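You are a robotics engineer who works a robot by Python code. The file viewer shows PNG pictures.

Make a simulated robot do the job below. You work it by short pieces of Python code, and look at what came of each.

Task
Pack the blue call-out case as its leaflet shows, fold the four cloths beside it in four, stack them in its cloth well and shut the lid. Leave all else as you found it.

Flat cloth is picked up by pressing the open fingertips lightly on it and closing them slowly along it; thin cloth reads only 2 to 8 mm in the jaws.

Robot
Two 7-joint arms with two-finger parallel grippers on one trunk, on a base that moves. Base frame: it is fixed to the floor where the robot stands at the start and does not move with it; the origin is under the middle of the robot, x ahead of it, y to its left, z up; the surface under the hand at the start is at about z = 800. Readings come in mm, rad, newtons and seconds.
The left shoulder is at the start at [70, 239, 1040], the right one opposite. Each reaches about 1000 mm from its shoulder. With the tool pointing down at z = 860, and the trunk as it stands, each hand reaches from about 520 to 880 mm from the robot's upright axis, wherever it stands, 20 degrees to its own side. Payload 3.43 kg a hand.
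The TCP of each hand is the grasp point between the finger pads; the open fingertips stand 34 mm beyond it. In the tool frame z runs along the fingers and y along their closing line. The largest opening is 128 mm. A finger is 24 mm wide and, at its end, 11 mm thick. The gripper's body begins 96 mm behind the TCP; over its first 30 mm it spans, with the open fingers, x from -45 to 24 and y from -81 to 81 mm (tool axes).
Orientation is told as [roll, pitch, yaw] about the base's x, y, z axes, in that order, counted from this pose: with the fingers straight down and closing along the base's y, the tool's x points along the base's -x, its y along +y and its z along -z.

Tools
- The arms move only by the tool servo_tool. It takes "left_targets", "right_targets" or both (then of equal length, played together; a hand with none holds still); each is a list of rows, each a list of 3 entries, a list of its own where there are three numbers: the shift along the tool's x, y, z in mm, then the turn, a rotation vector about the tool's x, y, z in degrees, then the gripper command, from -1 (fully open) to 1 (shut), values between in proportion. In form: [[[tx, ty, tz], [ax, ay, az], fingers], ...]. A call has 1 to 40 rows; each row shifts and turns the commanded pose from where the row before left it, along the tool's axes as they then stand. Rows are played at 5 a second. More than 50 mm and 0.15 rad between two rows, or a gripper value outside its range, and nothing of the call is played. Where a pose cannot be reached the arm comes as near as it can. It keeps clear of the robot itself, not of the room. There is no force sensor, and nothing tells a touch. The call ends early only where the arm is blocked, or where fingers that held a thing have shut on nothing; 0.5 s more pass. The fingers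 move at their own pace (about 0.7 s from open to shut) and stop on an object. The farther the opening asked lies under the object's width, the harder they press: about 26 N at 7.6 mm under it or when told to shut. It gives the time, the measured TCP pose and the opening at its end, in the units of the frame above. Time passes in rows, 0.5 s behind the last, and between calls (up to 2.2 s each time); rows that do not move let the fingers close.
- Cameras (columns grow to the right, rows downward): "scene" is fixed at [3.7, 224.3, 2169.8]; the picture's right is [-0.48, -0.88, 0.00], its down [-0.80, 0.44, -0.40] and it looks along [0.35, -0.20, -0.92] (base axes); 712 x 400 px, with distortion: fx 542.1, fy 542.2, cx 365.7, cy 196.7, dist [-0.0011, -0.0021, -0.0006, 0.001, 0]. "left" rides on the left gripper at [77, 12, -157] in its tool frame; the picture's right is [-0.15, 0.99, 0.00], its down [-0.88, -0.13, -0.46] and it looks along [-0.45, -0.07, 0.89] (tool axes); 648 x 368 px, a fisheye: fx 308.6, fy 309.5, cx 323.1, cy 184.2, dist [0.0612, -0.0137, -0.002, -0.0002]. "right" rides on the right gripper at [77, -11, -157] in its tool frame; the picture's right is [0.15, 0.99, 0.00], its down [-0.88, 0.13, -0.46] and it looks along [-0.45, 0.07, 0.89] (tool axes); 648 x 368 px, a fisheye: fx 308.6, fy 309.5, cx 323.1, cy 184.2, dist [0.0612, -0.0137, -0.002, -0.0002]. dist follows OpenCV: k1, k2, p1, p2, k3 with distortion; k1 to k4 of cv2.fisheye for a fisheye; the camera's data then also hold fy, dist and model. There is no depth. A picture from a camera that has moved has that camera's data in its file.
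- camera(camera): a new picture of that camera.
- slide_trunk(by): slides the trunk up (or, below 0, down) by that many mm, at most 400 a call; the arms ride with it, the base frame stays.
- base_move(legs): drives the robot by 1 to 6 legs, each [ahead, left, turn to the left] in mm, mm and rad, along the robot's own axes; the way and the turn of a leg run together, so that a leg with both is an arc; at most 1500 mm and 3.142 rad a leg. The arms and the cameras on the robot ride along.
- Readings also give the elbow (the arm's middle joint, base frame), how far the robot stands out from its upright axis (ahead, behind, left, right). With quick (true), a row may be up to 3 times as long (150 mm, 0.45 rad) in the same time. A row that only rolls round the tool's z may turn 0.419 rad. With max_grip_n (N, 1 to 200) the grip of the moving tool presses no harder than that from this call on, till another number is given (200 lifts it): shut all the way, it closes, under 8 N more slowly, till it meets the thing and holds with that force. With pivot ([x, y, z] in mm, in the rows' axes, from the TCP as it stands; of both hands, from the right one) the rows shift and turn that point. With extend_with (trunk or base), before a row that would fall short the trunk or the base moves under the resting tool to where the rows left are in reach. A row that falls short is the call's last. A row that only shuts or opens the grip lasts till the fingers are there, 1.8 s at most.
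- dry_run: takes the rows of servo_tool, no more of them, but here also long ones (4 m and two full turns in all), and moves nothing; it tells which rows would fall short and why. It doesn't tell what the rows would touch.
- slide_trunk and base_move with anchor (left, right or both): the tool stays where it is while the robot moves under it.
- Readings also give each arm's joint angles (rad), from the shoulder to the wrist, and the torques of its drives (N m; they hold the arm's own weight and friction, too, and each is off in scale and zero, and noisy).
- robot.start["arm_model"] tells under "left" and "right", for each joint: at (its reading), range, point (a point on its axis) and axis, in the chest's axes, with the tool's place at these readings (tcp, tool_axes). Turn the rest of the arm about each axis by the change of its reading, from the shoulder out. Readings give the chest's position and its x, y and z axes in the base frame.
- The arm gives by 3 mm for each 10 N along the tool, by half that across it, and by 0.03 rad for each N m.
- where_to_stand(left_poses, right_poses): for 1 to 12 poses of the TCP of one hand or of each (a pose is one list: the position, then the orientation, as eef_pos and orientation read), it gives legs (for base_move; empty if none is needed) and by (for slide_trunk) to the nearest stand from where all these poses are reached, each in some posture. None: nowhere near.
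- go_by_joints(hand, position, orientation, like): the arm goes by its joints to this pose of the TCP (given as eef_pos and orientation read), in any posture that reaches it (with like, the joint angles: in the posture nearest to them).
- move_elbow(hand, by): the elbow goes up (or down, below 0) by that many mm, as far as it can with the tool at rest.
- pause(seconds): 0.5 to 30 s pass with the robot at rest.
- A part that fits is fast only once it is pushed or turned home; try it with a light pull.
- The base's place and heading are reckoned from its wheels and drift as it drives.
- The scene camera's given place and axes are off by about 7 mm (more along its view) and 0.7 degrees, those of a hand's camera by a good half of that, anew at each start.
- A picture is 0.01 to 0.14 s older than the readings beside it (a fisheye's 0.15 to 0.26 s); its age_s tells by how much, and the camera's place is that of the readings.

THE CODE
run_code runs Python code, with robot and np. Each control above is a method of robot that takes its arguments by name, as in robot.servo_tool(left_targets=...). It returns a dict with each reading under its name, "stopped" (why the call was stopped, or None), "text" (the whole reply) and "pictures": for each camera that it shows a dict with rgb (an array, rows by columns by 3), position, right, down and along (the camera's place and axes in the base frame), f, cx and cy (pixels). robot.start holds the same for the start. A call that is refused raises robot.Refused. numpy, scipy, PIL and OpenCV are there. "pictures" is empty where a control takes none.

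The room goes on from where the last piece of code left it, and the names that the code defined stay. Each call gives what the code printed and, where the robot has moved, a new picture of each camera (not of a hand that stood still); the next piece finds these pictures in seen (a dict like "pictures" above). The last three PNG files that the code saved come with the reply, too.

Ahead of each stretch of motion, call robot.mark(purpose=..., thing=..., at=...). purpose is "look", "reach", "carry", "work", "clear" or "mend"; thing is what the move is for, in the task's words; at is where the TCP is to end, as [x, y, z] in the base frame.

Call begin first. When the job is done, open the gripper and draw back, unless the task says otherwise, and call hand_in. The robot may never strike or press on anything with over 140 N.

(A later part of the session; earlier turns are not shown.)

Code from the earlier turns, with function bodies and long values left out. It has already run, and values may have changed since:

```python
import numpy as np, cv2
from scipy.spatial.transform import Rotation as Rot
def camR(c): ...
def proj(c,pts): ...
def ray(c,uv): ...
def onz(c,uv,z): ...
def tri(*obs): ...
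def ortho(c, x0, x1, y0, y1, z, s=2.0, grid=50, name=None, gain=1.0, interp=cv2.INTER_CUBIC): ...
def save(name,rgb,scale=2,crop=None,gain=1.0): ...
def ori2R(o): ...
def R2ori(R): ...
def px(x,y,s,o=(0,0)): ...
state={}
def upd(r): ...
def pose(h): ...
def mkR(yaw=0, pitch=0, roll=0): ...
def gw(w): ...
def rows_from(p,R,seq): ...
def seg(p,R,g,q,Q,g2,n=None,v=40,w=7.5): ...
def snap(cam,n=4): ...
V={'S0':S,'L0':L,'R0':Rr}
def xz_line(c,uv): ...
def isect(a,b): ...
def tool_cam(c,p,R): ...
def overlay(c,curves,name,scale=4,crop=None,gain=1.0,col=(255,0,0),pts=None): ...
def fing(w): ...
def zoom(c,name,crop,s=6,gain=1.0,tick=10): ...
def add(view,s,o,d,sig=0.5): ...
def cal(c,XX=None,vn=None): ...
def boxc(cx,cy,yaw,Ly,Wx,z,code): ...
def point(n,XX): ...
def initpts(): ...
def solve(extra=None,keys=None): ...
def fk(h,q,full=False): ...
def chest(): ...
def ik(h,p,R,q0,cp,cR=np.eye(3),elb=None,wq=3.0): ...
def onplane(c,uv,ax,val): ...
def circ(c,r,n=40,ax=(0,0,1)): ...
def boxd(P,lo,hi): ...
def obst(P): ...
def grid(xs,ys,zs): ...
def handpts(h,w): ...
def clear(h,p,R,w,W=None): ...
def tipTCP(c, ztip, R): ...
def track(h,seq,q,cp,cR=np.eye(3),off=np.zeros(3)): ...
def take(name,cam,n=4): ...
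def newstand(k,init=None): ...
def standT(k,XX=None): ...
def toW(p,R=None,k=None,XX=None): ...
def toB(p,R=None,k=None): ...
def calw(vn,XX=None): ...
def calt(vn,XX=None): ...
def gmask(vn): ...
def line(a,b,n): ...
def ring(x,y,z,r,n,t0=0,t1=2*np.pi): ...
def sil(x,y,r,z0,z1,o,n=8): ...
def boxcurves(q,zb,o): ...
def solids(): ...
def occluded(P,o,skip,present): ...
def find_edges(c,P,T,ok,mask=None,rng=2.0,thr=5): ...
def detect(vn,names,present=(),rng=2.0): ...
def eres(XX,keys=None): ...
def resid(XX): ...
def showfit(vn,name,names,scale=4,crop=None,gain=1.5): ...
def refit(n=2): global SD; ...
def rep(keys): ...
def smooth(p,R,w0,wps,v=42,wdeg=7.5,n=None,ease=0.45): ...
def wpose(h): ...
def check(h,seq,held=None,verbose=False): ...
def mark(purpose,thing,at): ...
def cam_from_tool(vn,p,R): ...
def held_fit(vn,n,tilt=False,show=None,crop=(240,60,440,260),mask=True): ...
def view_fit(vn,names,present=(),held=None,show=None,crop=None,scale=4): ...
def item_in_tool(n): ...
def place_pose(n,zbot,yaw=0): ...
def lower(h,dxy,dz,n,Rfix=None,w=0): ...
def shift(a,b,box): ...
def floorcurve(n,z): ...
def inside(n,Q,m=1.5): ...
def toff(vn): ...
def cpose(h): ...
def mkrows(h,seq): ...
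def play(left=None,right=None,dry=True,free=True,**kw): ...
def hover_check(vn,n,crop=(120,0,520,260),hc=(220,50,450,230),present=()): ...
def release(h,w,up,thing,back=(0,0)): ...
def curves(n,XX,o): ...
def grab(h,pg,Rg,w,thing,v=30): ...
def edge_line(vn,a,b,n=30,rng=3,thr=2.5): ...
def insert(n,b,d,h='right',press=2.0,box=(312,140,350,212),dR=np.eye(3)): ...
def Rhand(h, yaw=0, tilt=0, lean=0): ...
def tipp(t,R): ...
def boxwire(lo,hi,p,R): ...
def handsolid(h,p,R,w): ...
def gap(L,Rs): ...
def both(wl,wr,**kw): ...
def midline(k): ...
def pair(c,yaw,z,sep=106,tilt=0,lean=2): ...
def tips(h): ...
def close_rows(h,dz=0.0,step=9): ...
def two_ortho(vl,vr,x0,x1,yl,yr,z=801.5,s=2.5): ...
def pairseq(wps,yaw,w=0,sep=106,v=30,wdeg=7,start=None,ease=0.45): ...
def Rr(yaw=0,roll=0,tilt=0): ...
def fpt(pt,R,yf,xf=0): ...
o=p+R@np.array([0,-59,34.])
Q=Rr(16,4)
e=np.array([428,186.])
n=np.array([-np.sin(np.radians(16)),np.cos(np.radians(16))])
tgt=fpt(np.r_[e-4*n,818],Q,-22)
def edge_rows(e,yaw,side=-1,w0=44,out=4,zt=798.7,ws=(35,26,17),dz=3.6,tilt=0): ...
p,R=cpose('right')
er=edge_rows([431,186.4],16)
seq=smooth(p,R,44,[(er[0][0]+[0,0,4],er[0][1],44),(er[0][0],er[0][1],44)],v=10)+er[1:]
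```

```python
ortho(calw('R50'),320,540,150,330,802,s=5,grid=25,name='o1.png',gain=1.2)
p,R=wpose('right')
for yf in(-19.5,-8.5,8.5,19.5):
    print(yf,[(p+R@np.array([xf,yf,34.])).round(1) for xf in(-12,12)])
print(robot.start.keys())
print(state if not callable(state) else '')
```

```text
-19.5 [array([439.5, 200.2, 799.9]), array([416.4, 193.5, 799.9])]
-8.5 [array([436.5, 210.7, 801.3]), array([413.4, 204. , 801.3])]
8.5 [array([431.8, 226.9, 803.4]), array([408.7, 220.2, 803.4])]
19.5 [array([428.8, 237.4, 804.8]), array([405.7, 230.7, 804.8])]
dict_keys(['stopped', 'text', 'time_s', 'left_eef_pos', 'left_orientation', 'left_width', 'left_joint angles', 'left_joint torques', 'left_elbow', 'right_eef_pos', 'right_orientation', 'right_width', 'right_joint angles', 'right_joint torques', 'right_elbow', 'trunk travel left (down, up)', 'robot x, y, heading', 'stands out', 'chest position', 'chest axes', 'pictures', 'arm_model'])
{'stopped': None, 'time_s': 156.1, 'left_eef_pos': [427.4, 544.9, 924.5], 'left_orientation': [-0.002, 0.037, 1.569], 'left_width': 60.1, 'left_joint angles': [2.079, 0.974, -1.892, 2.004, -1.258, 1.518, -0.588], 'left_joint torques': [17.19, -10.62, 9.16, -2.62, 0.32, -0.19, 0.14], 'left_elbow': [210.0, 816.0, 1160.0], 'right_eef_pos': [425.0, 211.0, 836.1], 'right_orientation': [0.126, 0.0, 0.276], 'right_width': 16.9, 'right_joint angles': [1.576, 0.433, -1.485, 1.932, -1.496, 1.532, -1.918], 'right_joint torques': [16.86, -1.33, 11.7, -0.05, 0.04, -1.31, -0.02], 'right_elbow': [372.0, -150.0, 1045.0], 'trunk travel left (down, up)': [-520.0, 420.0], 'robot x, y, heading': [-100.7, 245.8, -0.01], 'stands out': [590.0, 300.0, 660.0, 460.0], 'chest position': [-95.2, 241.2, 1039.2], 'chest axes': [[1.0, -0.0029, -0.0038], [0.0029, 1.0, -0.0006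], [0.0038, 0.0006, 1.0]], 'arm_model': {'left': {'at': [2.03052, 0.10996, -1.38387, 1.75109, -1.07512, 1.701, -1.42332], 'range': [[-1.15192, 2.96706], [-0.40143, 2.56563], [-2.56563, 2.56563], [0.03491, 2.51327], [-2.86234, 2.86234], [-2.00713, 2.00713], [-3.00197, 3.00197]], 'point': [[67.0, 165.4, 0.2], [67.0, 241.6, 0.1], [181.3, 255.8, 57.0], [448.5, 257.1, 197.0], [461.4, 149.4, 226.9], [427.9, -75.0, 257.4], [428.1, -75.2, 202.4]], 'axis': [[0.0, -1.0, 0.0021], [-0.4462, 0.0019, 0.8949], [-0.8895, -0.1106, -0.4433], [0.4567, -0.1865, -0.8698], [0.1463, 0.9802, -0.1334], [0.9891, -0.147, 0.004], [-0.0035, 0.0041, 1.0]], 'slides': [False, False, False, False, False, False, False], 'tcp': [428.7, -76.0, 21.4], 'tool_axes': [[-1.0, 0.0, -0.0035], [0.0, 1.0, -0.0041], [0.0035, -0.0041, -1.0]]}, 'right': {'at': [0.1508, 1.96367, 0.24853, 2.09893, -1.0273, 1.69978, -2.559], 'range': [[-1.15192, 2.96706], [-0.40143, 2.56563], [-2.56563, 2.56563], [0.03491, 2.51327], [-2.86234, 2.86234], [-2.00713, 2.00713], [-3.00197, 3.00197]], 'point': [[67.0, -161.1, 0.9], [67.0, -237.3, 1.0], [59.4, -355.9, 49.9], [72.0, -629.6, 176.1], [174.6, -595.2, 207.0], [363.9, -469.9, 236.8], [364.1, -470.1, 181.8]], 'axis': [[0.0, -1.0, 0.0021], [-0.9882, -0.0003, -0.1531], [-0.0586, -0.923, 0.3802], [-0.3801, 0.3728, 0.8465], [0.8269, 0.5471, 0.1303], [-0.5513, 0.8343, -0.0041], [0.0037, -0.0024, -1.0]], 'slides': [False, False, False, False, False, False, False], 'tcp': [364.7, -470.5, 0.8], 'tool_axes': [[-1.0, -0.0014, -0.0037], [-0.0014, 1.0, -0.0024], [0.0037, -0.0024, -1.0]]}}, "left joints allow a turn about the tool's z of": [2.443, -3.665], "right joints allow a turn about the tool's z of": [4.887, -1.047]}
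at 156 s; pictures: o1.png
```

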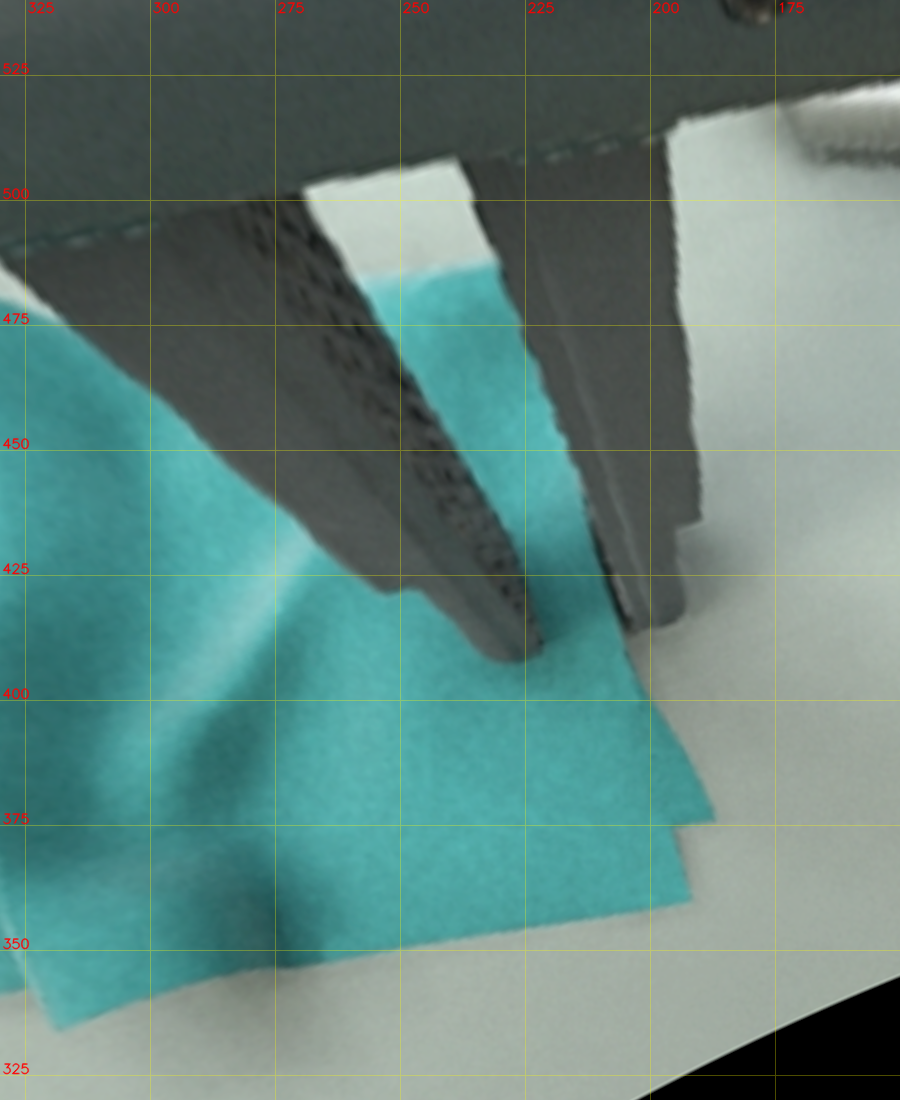

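```python
def edge_rows(e,yaw,side=-1,w0=52,out=3,zi=800.6,ws=(43,34,25,16),dz=1.4,tilt=0):
    """side -1: outer finger is the -y one. The inner finger presses and stays put; the outer one runs dz lower"""
    n=-side*np.array([-np.sin(np.radians(yaw)),np.cos(np.radians(yaw))])
    xi=np.asarray(e)+(w0-out)*n; o=[]
    for w in (w0,)+tuple(ws):
        th=np.degrees(np.arcsin(dz/max(w,20)))
        Q=Rr(yaw,-side*th,tilt)
        o.append((fpt(np.r_[xi,zi],Q,-side*max(w,5)/2),Q,float(w)))
    return o
p,R=cpose('right')
er=edge_rows([425,207.6],16,out=2)
mark('mend','teal cloth',er[0][0])
seq=[(p+[0,0,5],R,17),(0.5*(p+er[0][0])+[0,0,8],R,35),(er[0][0]+[0,0,7],er[0][1],52),(er[0][0]+[0,0,4],er[0][1],52),(er[0][0]+[0,0,1],er[0][1],52)]+er
r=play(right=seq,free=False)
take('R51','right')
zoom(V['R51'],'z1.png',(200,30,500,260),s=4,gain=1.2)
p,R=wpose('right')
for yf in(-19.5,-8.5,8.5,19.5):
    print(yf,[(p+R@np.array([xf,yf,34.])).round(1) for xf in(-12,12)])
```

```text
right t 159.1 stopped None at [414.25 246.3  836.2 ] err [0.18 0.6  2.24] rot err [-0.36 -0.22  0.03] w 16.1 elbow [386.0, -106.0, 1057.0] q [1.609, 0.326, -1.524, 1.908, -1.504, 1.553, -1.838]
-19.5 [array([430.6, 233. , 801.1]), array([407.6, 226.4, 801. ])]
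-8.5 [array([427.6, 243.5, 801.8]), array([404.5, 236.9, 801.7])]
8.5 [array([422.9, 259.8, 802.8]), array([399.9, 253.2, 802.8])]
19.5 [array([419.9, 270.4, 803.5]), array([396.8, 263.8, 803.5])]
at 159 s; pictures: scene, right, z1.png
```

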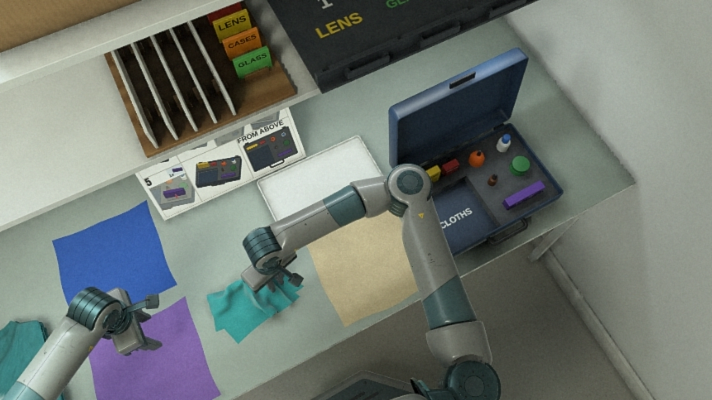

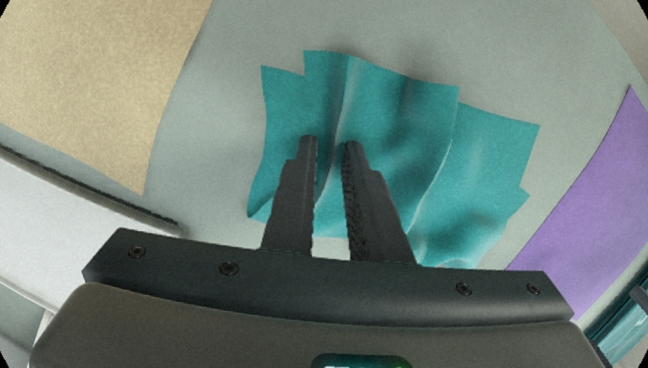

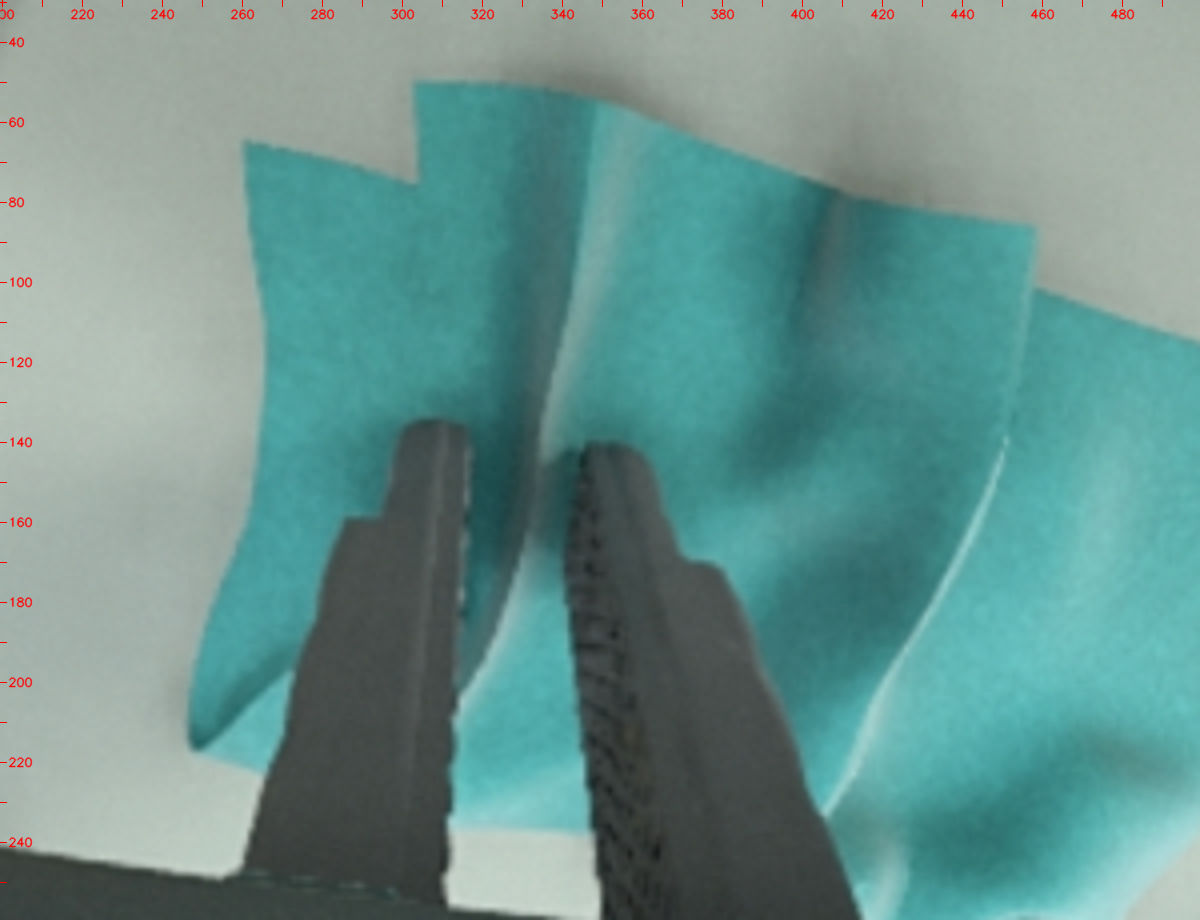

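```python
def edge_rows(e,yaw,side=-1,w0=52,out=3,zi=800.0,ws=(43,34,25,16),dz=3.0,tilt=0,xi=None):
    """side -1: outer finger is the -y one. The inner finger presses and stays put; the outer finger's far edge runs dz lower"""
    n=-side*np.array([-np.sin(np.radians(yaw)),np.cos(np.radians(yaw))])
    if xi is None: xi=np.asarray(e)+(w0-out)*n
    o=[]
    for w in (w0,)+tuple(ws):
        th=np.degrees(np.arcsin(dz/(max(w,18)+11)))
        Q=Rr(yaw,-side*th,tilt)
        o.append((fpt(np.r_[xi,zi],Q,-side*max(w,5)/2),Q,float(w)))
    return o
ortho(calw('R51'),320,540,150,330,802,s=5,grid=25,name='o0.png',gain=1.2)
xi=np.array([425,207.6])+50*np.array([-np.sin(np.radians(16)),np.cos(np.radians(16))])
op=edge_rows(None,16,w0=30,ws=(44,56),dz=0.0,zi=801.5,xi=xi)
er=edge_rows(None,16,w0=56,ws=(56,46,36,26,16),xi=xi)
er[1]=(er[1][0]+[0,0,-0.05],)+er[1][1:]
r=play(right=op+er,free=False)
take('R52','right')
zoom(V['R52'],'z1.png',(200,30,500,260),s=4,gain=1.2)
p,R=wpose('right')
for yf in(-19.5,-8.5,8.5,19.5):
    print(yf,[(p+R@np.array([xf,yf,34.])).round(1) for xf in(-12,12)])
```

```text
right t 161.3 stopped None at [415.77 242.01 836.7 ] err [ 1.39 -2.62  3.71] rot err [-0.89 -0.37 -0.31] w 16.9 elbow [384.0, -115.0, 1053.0] q [1.6, 0.346, -1.51, 1.911, -1.503, 1.543, -1.847]
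-19.5 [array([431.8, 229.4, 801.2]), array([408.7, 222.9, 801.1])]
-8.5 [array([428.9, 240. , 802.1]), array([405.8, 233.5, 802.1])]
8.5 [array([424.3, 256.3, 803.6]), array([401.2, 249.8, 803.5])]
19.5 [array([421.3, 266.8, 804.5]), array([398.2, 260.3, 804.5])]
at 161 s; pictures: scene, right, o0.png, z1.png
```

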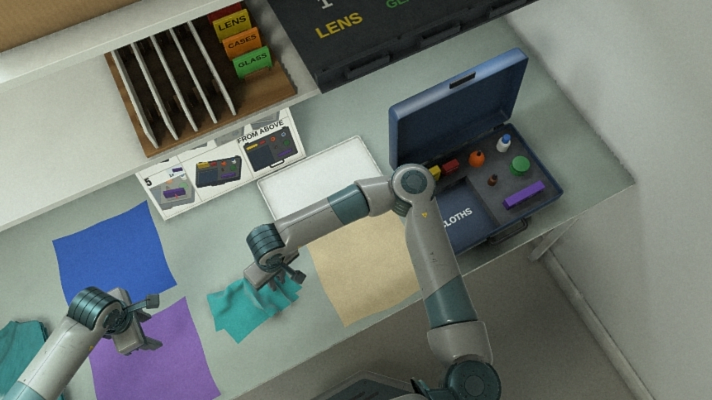

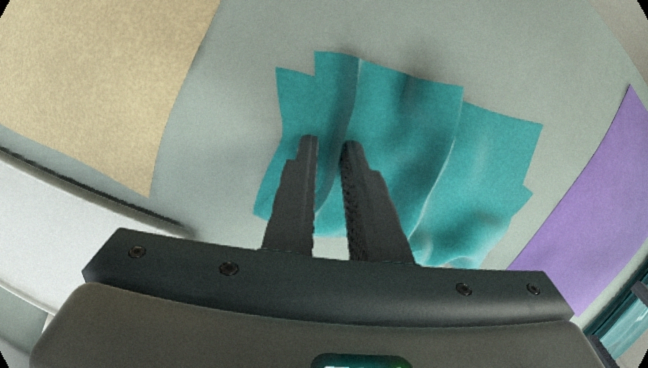

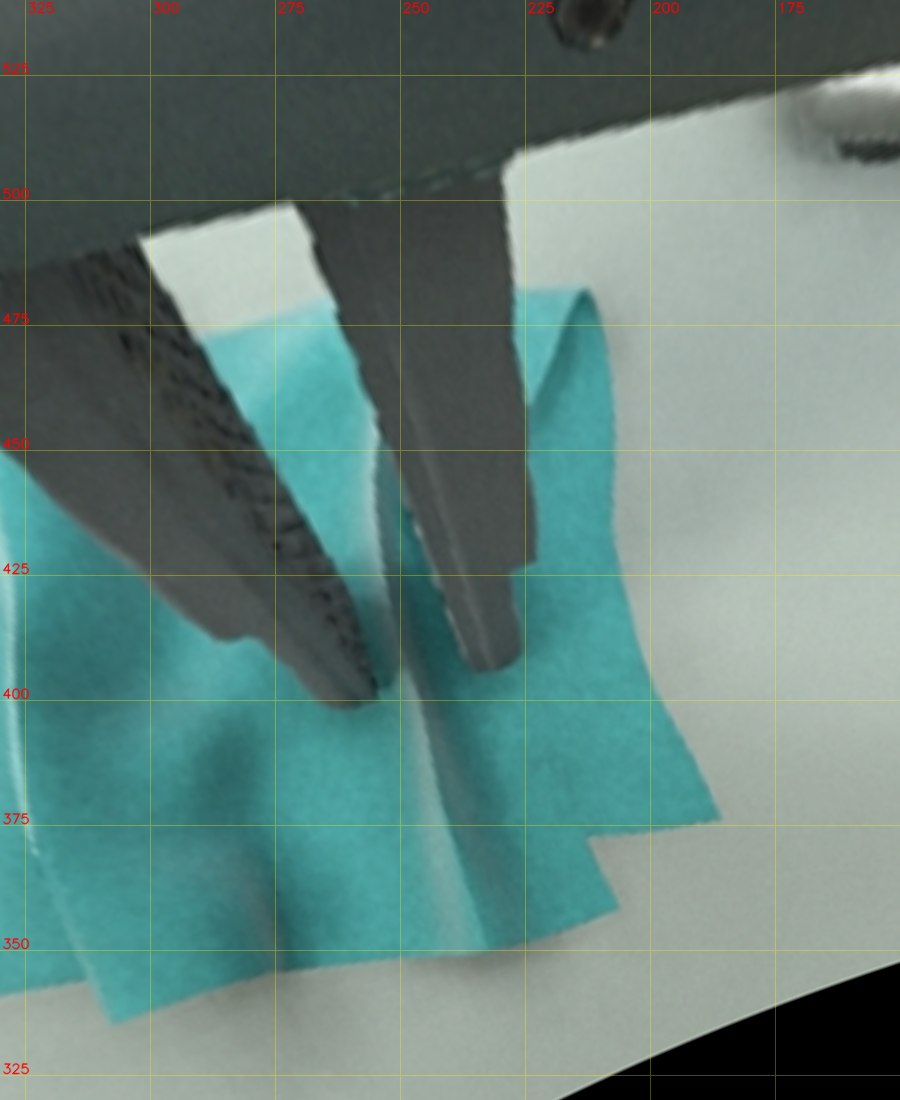

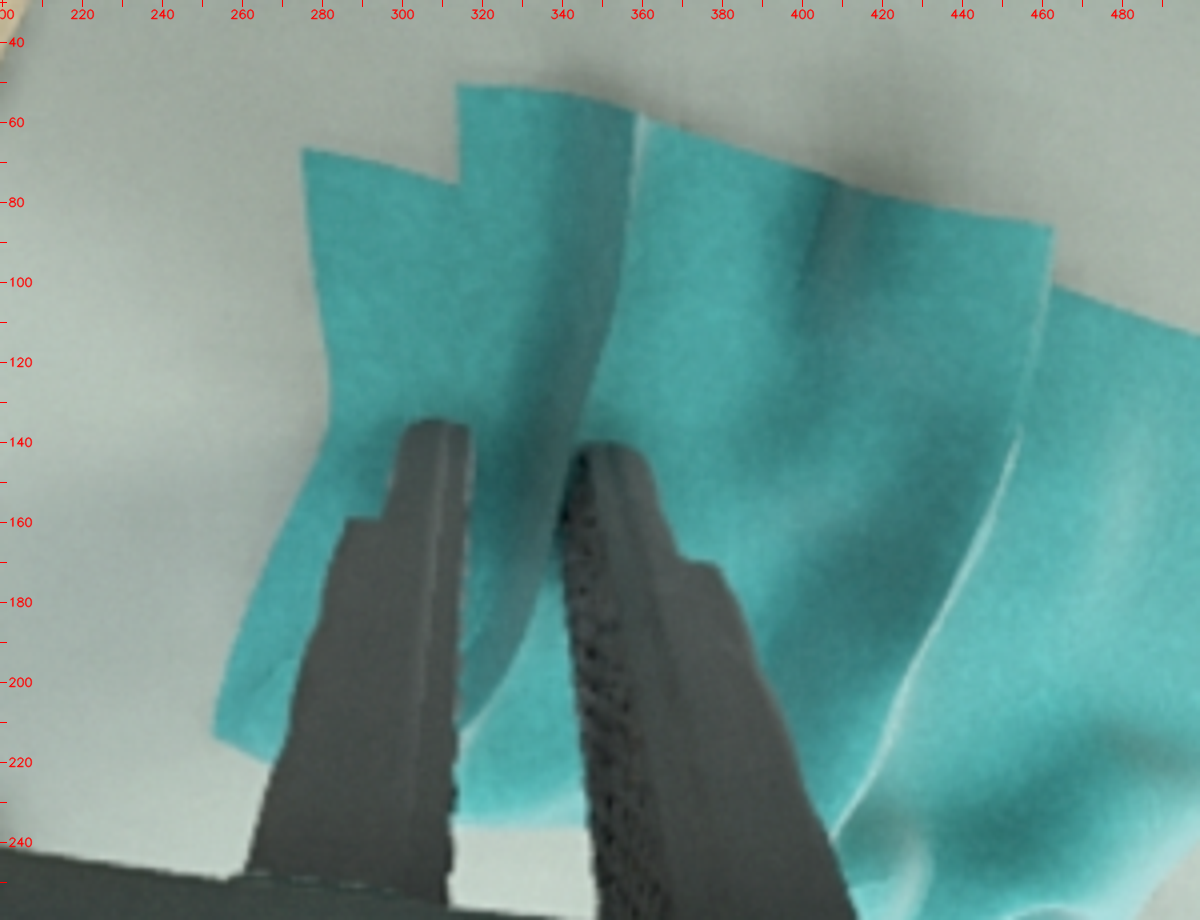

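```python
from scipy.spatial.distance import cdist
def armballs(h,p,R,w,W):
    P=handsolid(h,p,R,w)
    return np.r_[P,[p-R[:,2]*170,p-R[:,2]*236],np.linspace(W[5],W[3],8)],np.r_[np.zeros(len(P)),38,48,np.linspace(38,60,8)]
def evalpair(base,TL,TR,w=0,cz=1040,q0=None,show=True):
    cp=np.array([base[0]+3,base[1],cz]); S=[];out=[]
    for h,T in(('left',TL),('right',TR)):
        q=np.array(state[h+'_joint angles']) if q0 is None else q0[h]
        for it in range(3): q,e,W=ik(h,T[0],T[1],q,cp,wq=1.0)
        S.append(armballs(h,T[0],T[1],w,W)); out.append((q,e,W,clear(h,T[0],T[1],w,W)))
    g=(cdist(S[0][0],S[1][0])-S[0][1][:,None]-S[1][1][None]).min()
    if show:
        print('base',base,'gap',round(g))
        for o in out: print('   ',o[0].round(2),round(o[1],1),o[2][3].round(),o[3])
    return g,out
for near in('left','right'):
  for base in[(-100,0),(-100,100),(-97,240)]:
    for roll,y,z in((0,-200,990),(15,-315,815)):
        Rn=Rr(0,roll,20);Rf=Rr(0,roll,0)
        Tn=(tipp([298,y,z+4],Rn),Rn);Tf=(tipp([405,y,z],Rf),Rf)
        print(near,roll,end=' ')
        evalpair(base,*((Tn,Tf) if near=='left' else (Tf,Tn)))
```

```text
left 0 base (-100, 0) gap 25
    [ 2.23 -0.21 -1.52  1.76 -1.27  1.5  -1.18] 0.0 [ 295.  123. 1295.] {'lid': 216, 'shelf': 224, 'wall': 486, 'leaf': 477, 'rim': 137}
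    [ 1.89  0.73 -1.37  1.95 -1.18  1.85 -1.84] 0.0 [ 290. -500. 1155.] {'lid': 82, 'shelf': 105, 'wall': 189, 'leaf': 388, 'rim': 137}
left 15 base (-100, 0) gap 25
    [ 1.71 -0.38 -1.57  1.62 -1.69  1.59 -1.22] 77.8 [ 352.   52. 1095.] {'lid': 173, 'shelf': 196, 'wall': 321, 'leaf': 395, 'rim': 10}
    [ 1.54  1.18 -1.44  2.05 -1.36  1.47 -2.27] 0.0 [ 165. -620. 1041.] {'lid': 77, 'shelf': 175, 'wall': 69, 'leaf': 376, 'rim': 75}
left 0 base (-100, 100) gap 25
    [ 2.28 -0.38 -1.57  1.49 -1.22  1.41 -1.29] 13.8 [ 261.  152. 1293.] {'lid': 216, 'shelf': 255, 'wall': 486, 'leaf': 477, 'rim': 137}
    [ 1.87  0.94 -1.35  1.94 -1.21  1.92 -2.05] 0.0 [ 235. -463. 1133.] {'lid': 82, 'shelf': 105, 'wall': 226, 'leaf': 388, 'rim': 137}
left 15 base (-100, 100) gap 1
    [ 1.68 -0.38 -1.57  1.56 -1.76  1.36 -1.29] 139.8 [ 353.  152. 1085.] {'lid': 205, 'shelf': 221, 'wall': 321, 'leaf': 389, 'rim': 10}
    [ 1.55  1.32 -1.45  1.91 -1.32  1.52 -2.55] 0.0 [ 108. -544. 1043.] {'lid': 77, 'shelf': 175, 'wall': 145, 'leaf': 376, 'rim': 75}
left 0 base (-97, 240) gap -15
    [ 2.23 -0.38 -1.57  1.45 -1.31  1.11 -1.31] 105.4 [ 278.  292. 1276.] {'lid': 216, 'shelf': 260, 'wall': 486, 'leaf': 477, 'rim': 137}
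    [ 1.93  1.17 -1.43  1.82 -1.29  1.99 -2.42] 0.0 [ 157. -378. 1116.] {'lid': 82, 'shelf': 105, 'wall': 311, 'leaf': 388, 'rim': 137}
left 15 base (-97, 240) gap -74
    [ 1.58 -0.38 -1.57  1.5  -1.91  1.08 -1.35] 232.0 [ 358.  292. 1047.] {'lid': 205, 'shelf': 247, 'wall': 321, 'leaf': 365, 'rim': 10}
    [ 1.56  1.42 -1.47  1.61 -1.31  1.61 -2.93] 0.0 [  70. -416. 1044.] {'lid': 77, 'shelf': 175, 'wall': 274, 'leaf': 376, 'rim': 75}
right 0 base (-100, 0) gap 25
    [ 2.01 -0.19 -1.54  1.27 -1.13  1.65 -1.67] 0.0 [ 344.  130. 1220.] {'lid': 82, 'shelf': 105, 'wall': 486, 'leaf': 388, 'rim': 137}
    [ 2.    0.82 -1.23  2.49 -1.2   1.76 -1.42] 1.4 [ 251. -529. 1184.] {'lid': 216, 'shelf': 251, 'wall': 161, 'leaf': 477, 'rim': 137}
right 15 base (-100, 0) gap 26
    [ 1.67 -0.38 -1.57  1.17 -1.5   1.59 -1.6 ] 66.1 [ 354.   52. 1079.] {'lid': 77, 'shelf': 175, 'wall': 317, 'leaf': 376, 'rim': 75}
    [ 0.62  1.45 -0.45  2.49 -1.55  1.35 -2.12] 26.4 [  32. -661. 1006.] {'lid': 205, 'shelf': 326, 'wall': 28, 'leaf': 450, 'rim': 10}
right 0 base (-100, 100) gap 25
    [ 2.04 -0.38 -1.57  1.   -1.12  1.59 -1.74] 18.4 [ 314.  152. 1215.] {'lid': 82, 'shelf': 105, 'wall': 486, 'leaf': 388, 'rim': 137}
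    [ 1.99  1.15 -1.21  2.49 -1.21  1.8  -1.75] 0.0 [ 152. -515. 1136.] {'lid': 216, 'shelf': 285, 'wall': 175, 'leaf': 477, 'rim': 137}
right 15 base (-100, 100) gap 26
    [ 1.65 -0.38 -1.57  1.19 -1.53  1.34 -1.57] 130.7 [ 354.  152. 1073.] {'lid': 77, 'shelf': 175, 'wall': 317, 'leaf': 371, 'rim': 75}
    [ 1.65  1.76 -1.55  2.43 -1.53  1.21 -2.42] 0.0 [ -77. -564. 1039.] {'lid': 205, 'shelf': 345, 'wall': 125, 'leaf': 450, 'rim': 10}
right 0 base (-97, 240) gap 25
    [ 2.02 -0.38 -1.57  1.1  -1.16  1.22 -1.65] 106.8 [ 320.  292. 1207.] {'lid': 82, 'shelf': 105, 'wall': 486, 'leaf': 388, 'rim': 137}
    [ 1.92  1.51 -1.19  2.33 -1.29  1.85 -2.28] 0.0 [  21. -423. 1073.] {'lid': 216, 'shelf': 285, 'wall': 266, 'leaf': 477, 'rim': 137}
right 15 base (-97, 240) gap 26
    [ 1.59 -0.38 -1.57  1.22 -1.63  1.04 -1.53] 224.9 [ 358.  292. 1048.] {'lid': 77, 'shelf': 175, 'wall': 317, 'leaf': 357, 'rim': 75}
    [ 1.72  1.89 -1.61  2.09 -1.38  1.29 -2.91] 0.0 [-129. -414. 1026.] {'lid': 205, 'shelf': 345, 'wall': 275, 'leaf': 450, 'rim': 10}
at 161 s; pictures: none, as the robot has not moved
```

```python
take('S15','scene')
ortho(calw('R52'),300,520,160,460,801.5,s=3.5,grid=25,name='o1.png',gain=1.2)
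ortho(calw('S15'),300,520,160,460,801.5,s=3.5,grid=25,name='o2.png',gain=1.2)
```

```text
at 161 s; pictures: o1.png, o2.png
```

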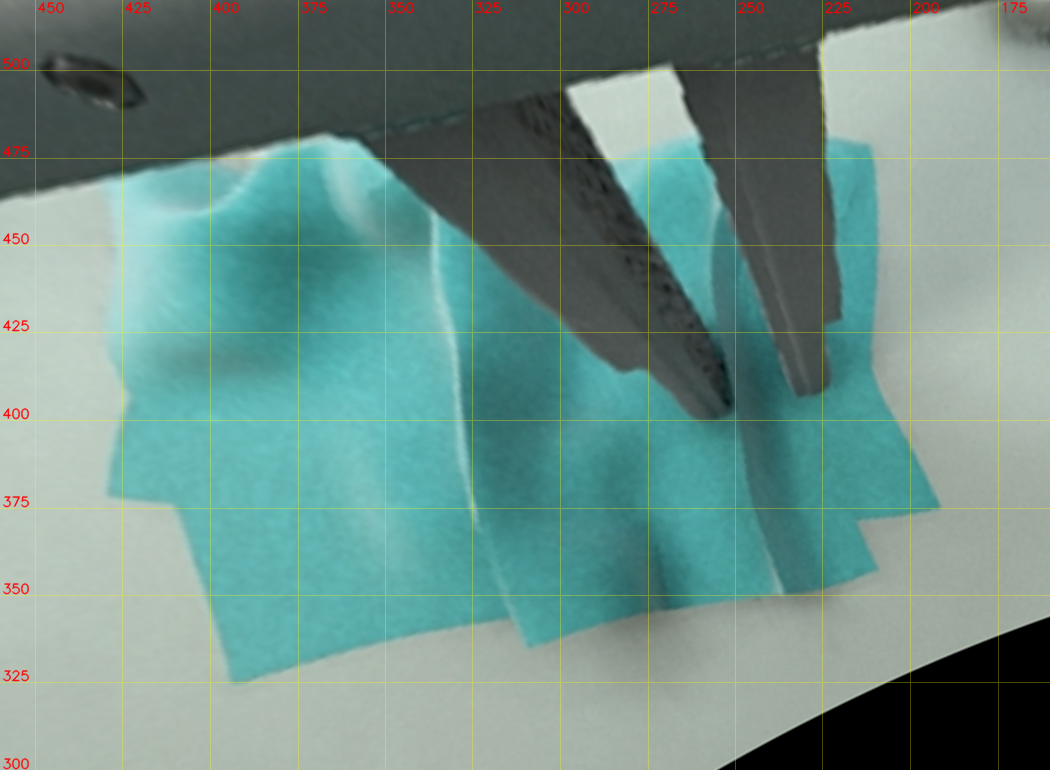

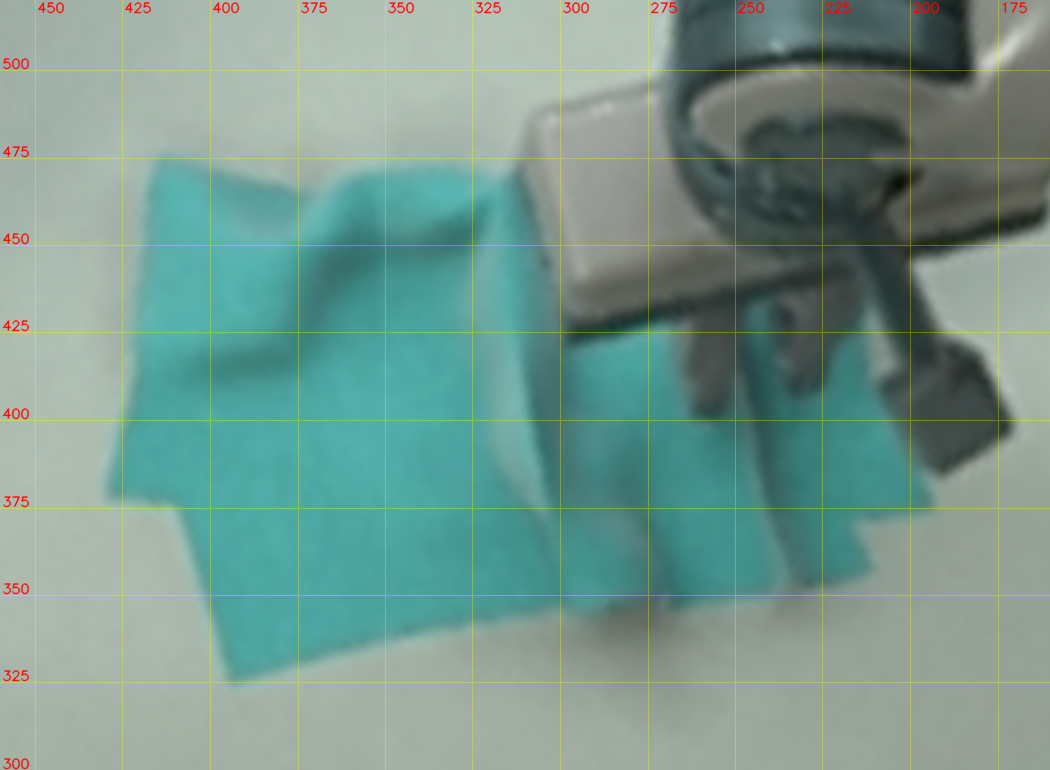

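```python
RL=Rhand('left',16,1.5,20); RR=Rhand('right',17,1.5,4)
tl=np.array([361,384.5]); tr=np.array([383,234.])
p,R=cpose('right')
L,Rs=both([(tipp([375,410,860],RL),RL,46),(tipp(np.r_[tl,822],RL),RL,46)],
          [(p+[0,0,12],R,24),(p+[-8,-5,42],Rr(-10,3),34),(tipp(np.r_[tr,840],RR),RR,46),(tipp(np.r_[tr,822],RR),RR,46)])
print(len(L),gap(L,Rs)); check('left',L); check('right',Rs)
print(robot.dry_run(left_targets=mkrows('left',L),right_targets=mkrows('right',Rs))['text'][:300])
```

```text
14 37.455891484022594
left clear {'lid': 540, 'shelf': 145, 'wall': 999, 'leaf': 266, 'rim': 526} ikerr 0.0 end q [ 1.94  0.9  -1.89  2.37 -1.51  1.05  0.16] elbow [ 252.  796. 1131.]
right clear {'lid': 88, 'shelf': 158, 'wall': 565, 'leaf': 252, 'rim': 152} ikerr 0.0 end q [ 1.7   0.37 -1.56  2.04 -1.45  1.49 -0.2 ] elbow [ 380. -125. 1090.]
every row is in reach
at 161 s; pictures: scene
```

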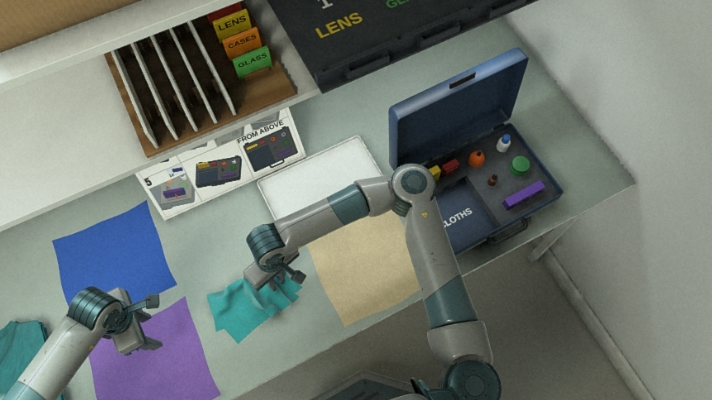

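```python
mark('mend','teal cloth',Rs[-1][0])
r=play(left=L,right=Rs,dry=False)
take('R53','right');take('L8','left')
def tiprect(h,im_name,c,x0,x1,y0,y1,z=801.5,s=4):
    pass
ortho(calw('R53'),300,480,170,330,801.5,s=4.5,grid=25,name='o1.png',gain=1.2)
ortho(calw('L8'),300,480,300,460,801.5,s=4.5,grid=25,name='o2.png',gain=1.2)
```

```text
left t 164.7 stopped None at [356.79 395.89 853.9 ] err [-0.2   0.44 -0.04] rot err [ 0.16  0.04 -0.15] w 47.2 elbow [248.0, 794.0, 1135.0] q [1.939, 0.895, -1.894, 2.372, -1.517, 1.049, 0.155]
right t 164.7 stopped None at [382.51 231.58 856.  ] err [-0.33  0.11  0.09] rot err [-0.21 -0.05 -0.17] w 45.9 elbow [378.0, -125.0, 1091.0] q [1.695, 0.37, -1.562, 2.039, -1.459, 1.496, -0.195]
at 165 s; pictures: scene, right, left, o1.png, o2.png
```

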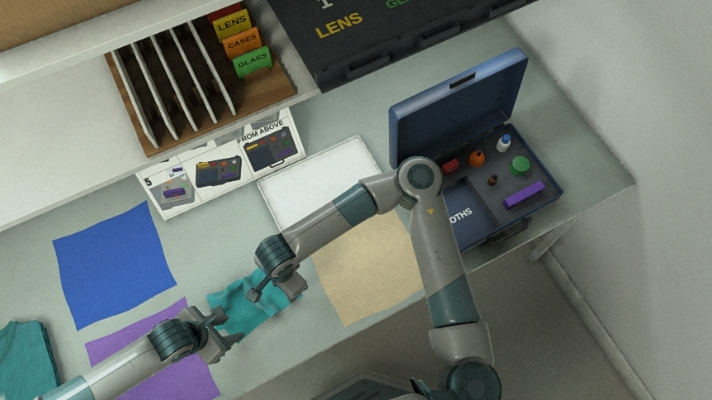

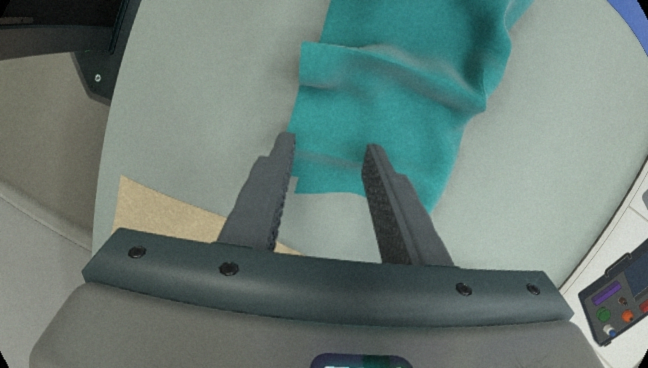

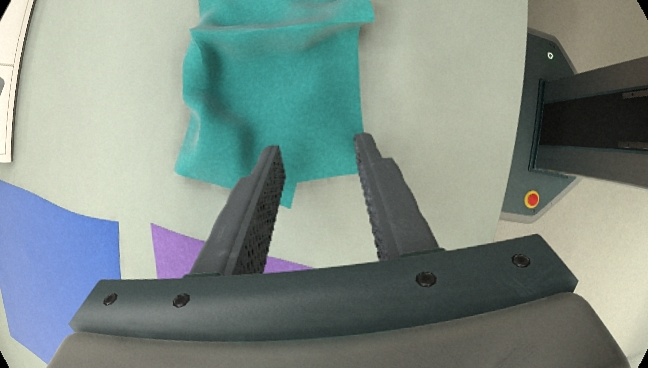

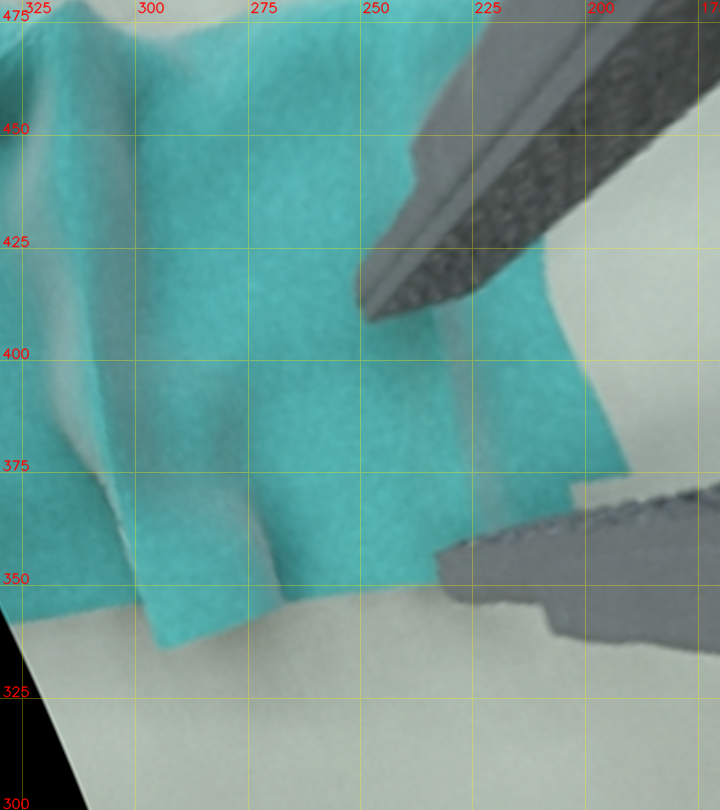

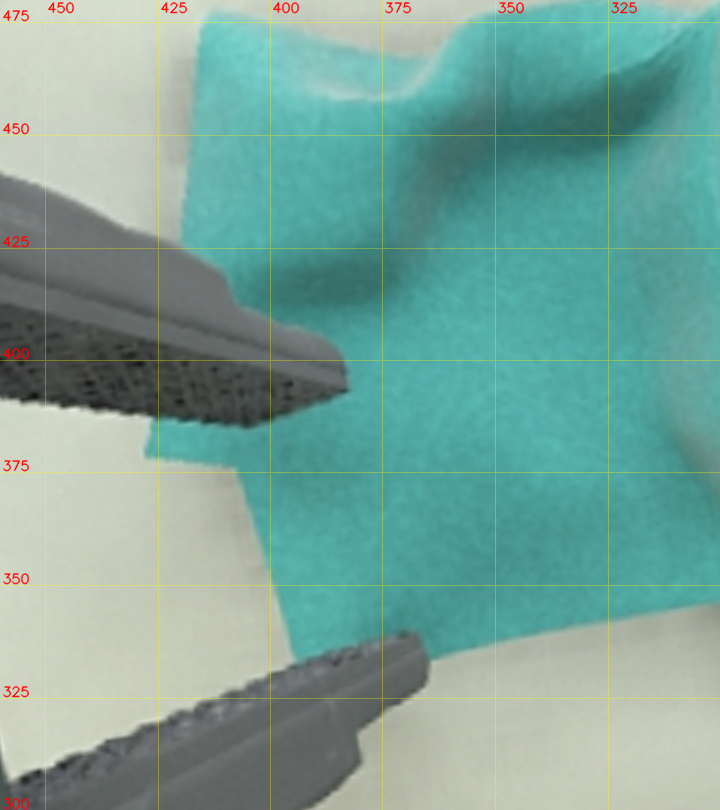

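```python
RR=Rhand('right',12,1.5,4); tr=np.array([384,224.])
L,Rs=both([(tipp(np.r_[tl,809],RL),RL,46),(tipp(np.r_[tl,803.4],RL),RL,46)],[(tipp(np.r_[tr,806],RR),RR,46),(tipp(np.r_[tr,800.1],RR),RR,46)],v=10)
def addclose(seq,ws,dz=0.05):
    p,R,_=seq[-1]
    return seq+[(p+[0,0,dz*((i+1)%2)],R,float(w)) for i,w in enumerate(ws)]
L=addclose(L,[46,38,30,22,14,0,0,0]);Rs=addclose(Rs,[46,38,30,22,14,0,0,0])
mark('mend','teal cloth',Rs[-1][0])
r=play(left=L,right=Rs,free=False)
take('R54','right');take('L9','left')
zoom(V['R54'],'z1.png',(200,0,500,260),s=3,gain=1.2);zoom(V['L9'],'z2.png',(150,0,450,260),s=3,gain=1.2)
```

```text
left t 173.3 stopped None at [356.59 395.49 837.1 ] err [-0.4   0.04  1.76] rot err [-0.07  0.25  0.09] w 2.5 elbow [251.0, 794.0, 1127.0] q [1.915, 0.894, -1.925, 2.372, -1.562, 1.019, 0.168]
right t 173.3 stopped None at [382.45 221.28 836.3 ] err [-1.17 -0.21  2.29] rot err [-0.24  0.08 -0.2 ] w 2.7 elbow [376.0, -134.0, 1079.0] q [1.669, 0.393, -1.588, 2.059, -1.503, 1.478, -0.11]
at 173 s; pictures: scene, right, left, z1.png, z2.png
```

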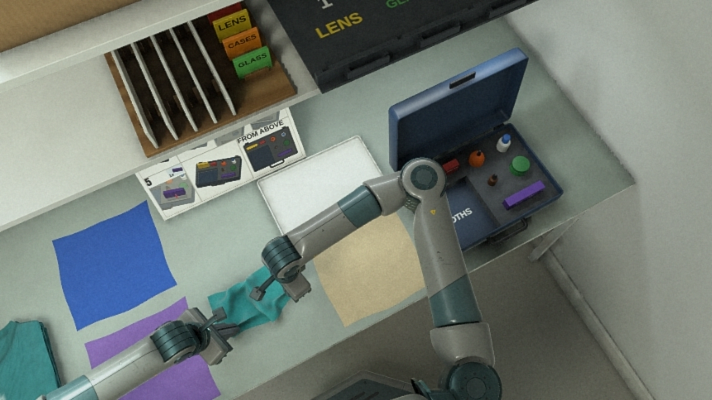

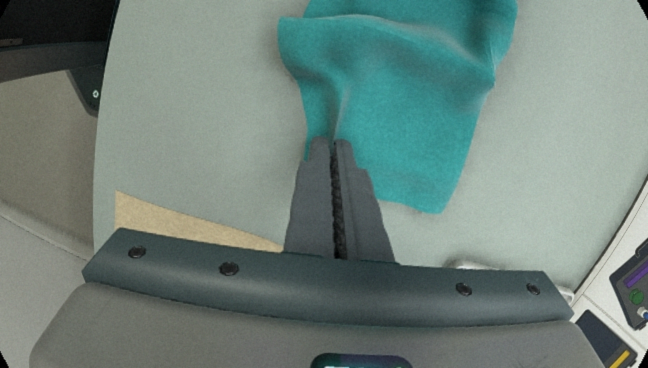

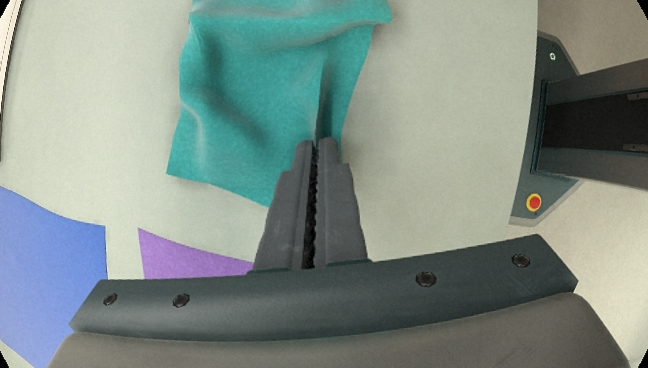

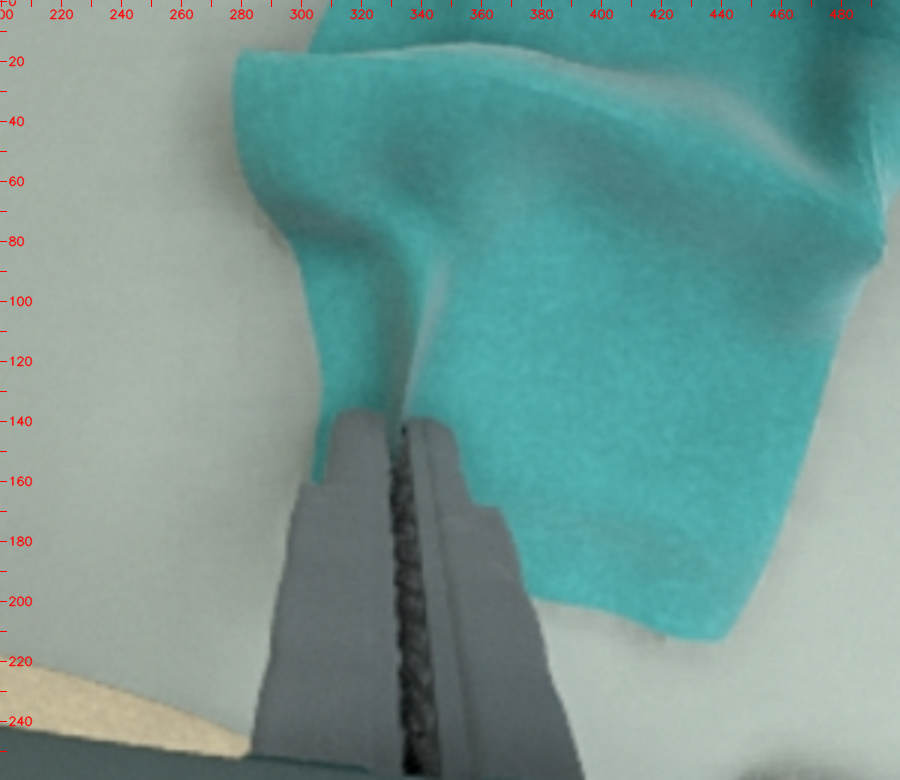

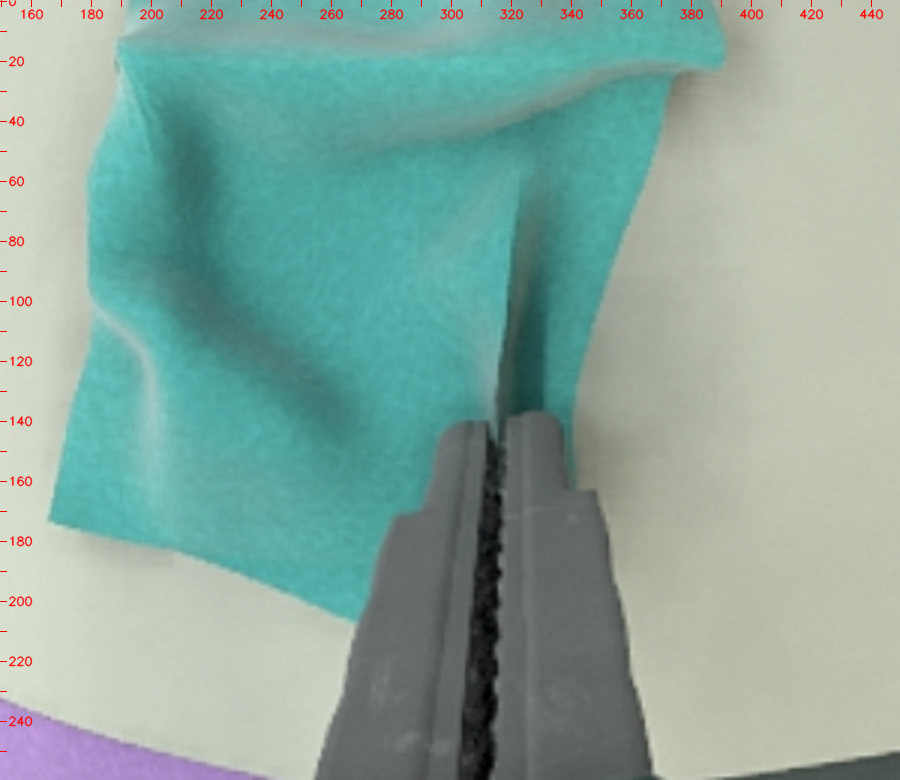

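```python
def TP(h,x,y,z,yaw=0,tilt=0,lean=3,w=0):
    R=Rhand(h,yaw,tilt,lean); return (tipp([x,y,z],R),R,w)
L,Rs=both([TP('left',372,398,835,10,0,16),TP('left',410,420,900,2,0,8),TP('left',415,425,965,0,0,4),TP('left',372,425,1025,0,0,3)],
          [TP('right',390,214,835,8,0,4),TP('right',415,206,900,2,0,3),TP('right',415,205,965),TP('right',372,205,1025)],v=30)
print(len(L),gap(L,Rs)); check('left',L); check('right',Rs)
mark('mend','teal cloth',Rs[-1][0])
r=play(left=L,right=Rs)
take('R55','right');take('L10','left');take('S16','scene')
zoom(V['S16'],'z1.png',(150,200,400,400),s=4,gain=1.2)
```

```text
10 41.740327840969485
left clear {'lid': 514, 'shelf': 136, 'wall': 999, 'leaf': 297, 'rim': 536} ikerr 0.0 end q [ 2.27  0.74 -1.75  1.99 -0.96  1.6  -0.34] elbow [ 237.  745. 1251.]
right clear {'lid': 94, 'shelf': 122, 'wall': 547, 'leaf': 277, 'rim': 164} ikerr 0.0 end q [ 2.    0.4  -1.39  1.87 -1.08  1.72 -0.01] elbow [ 339. -136. 1214.]
left t 175.8 stopped None at [ 371.17  425.74 1059.5 ] err [-0.83 -1.04  0.55] rot err [-0.32  0.11 -0.18] w 1.9 elbow [232.0, 745.0, 1256.0] q [2.283, 0.742, -1.754, 1.997, -0.956, 1.587, -0.346]
right t 175.8 stopped None at [ 371.82  203.74 1059.2 ] err [-0.18  0.52  0.25] rot err [ 0.21 -0.11  0.09] w 2.4 elbow [337.0, -137.0, 1215.0] q [2.0, 0.4, -1.381, 1.878, -1.08, 1.714, -0.005]
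at 178 s; pictures: scene, right, left, z1.png
```

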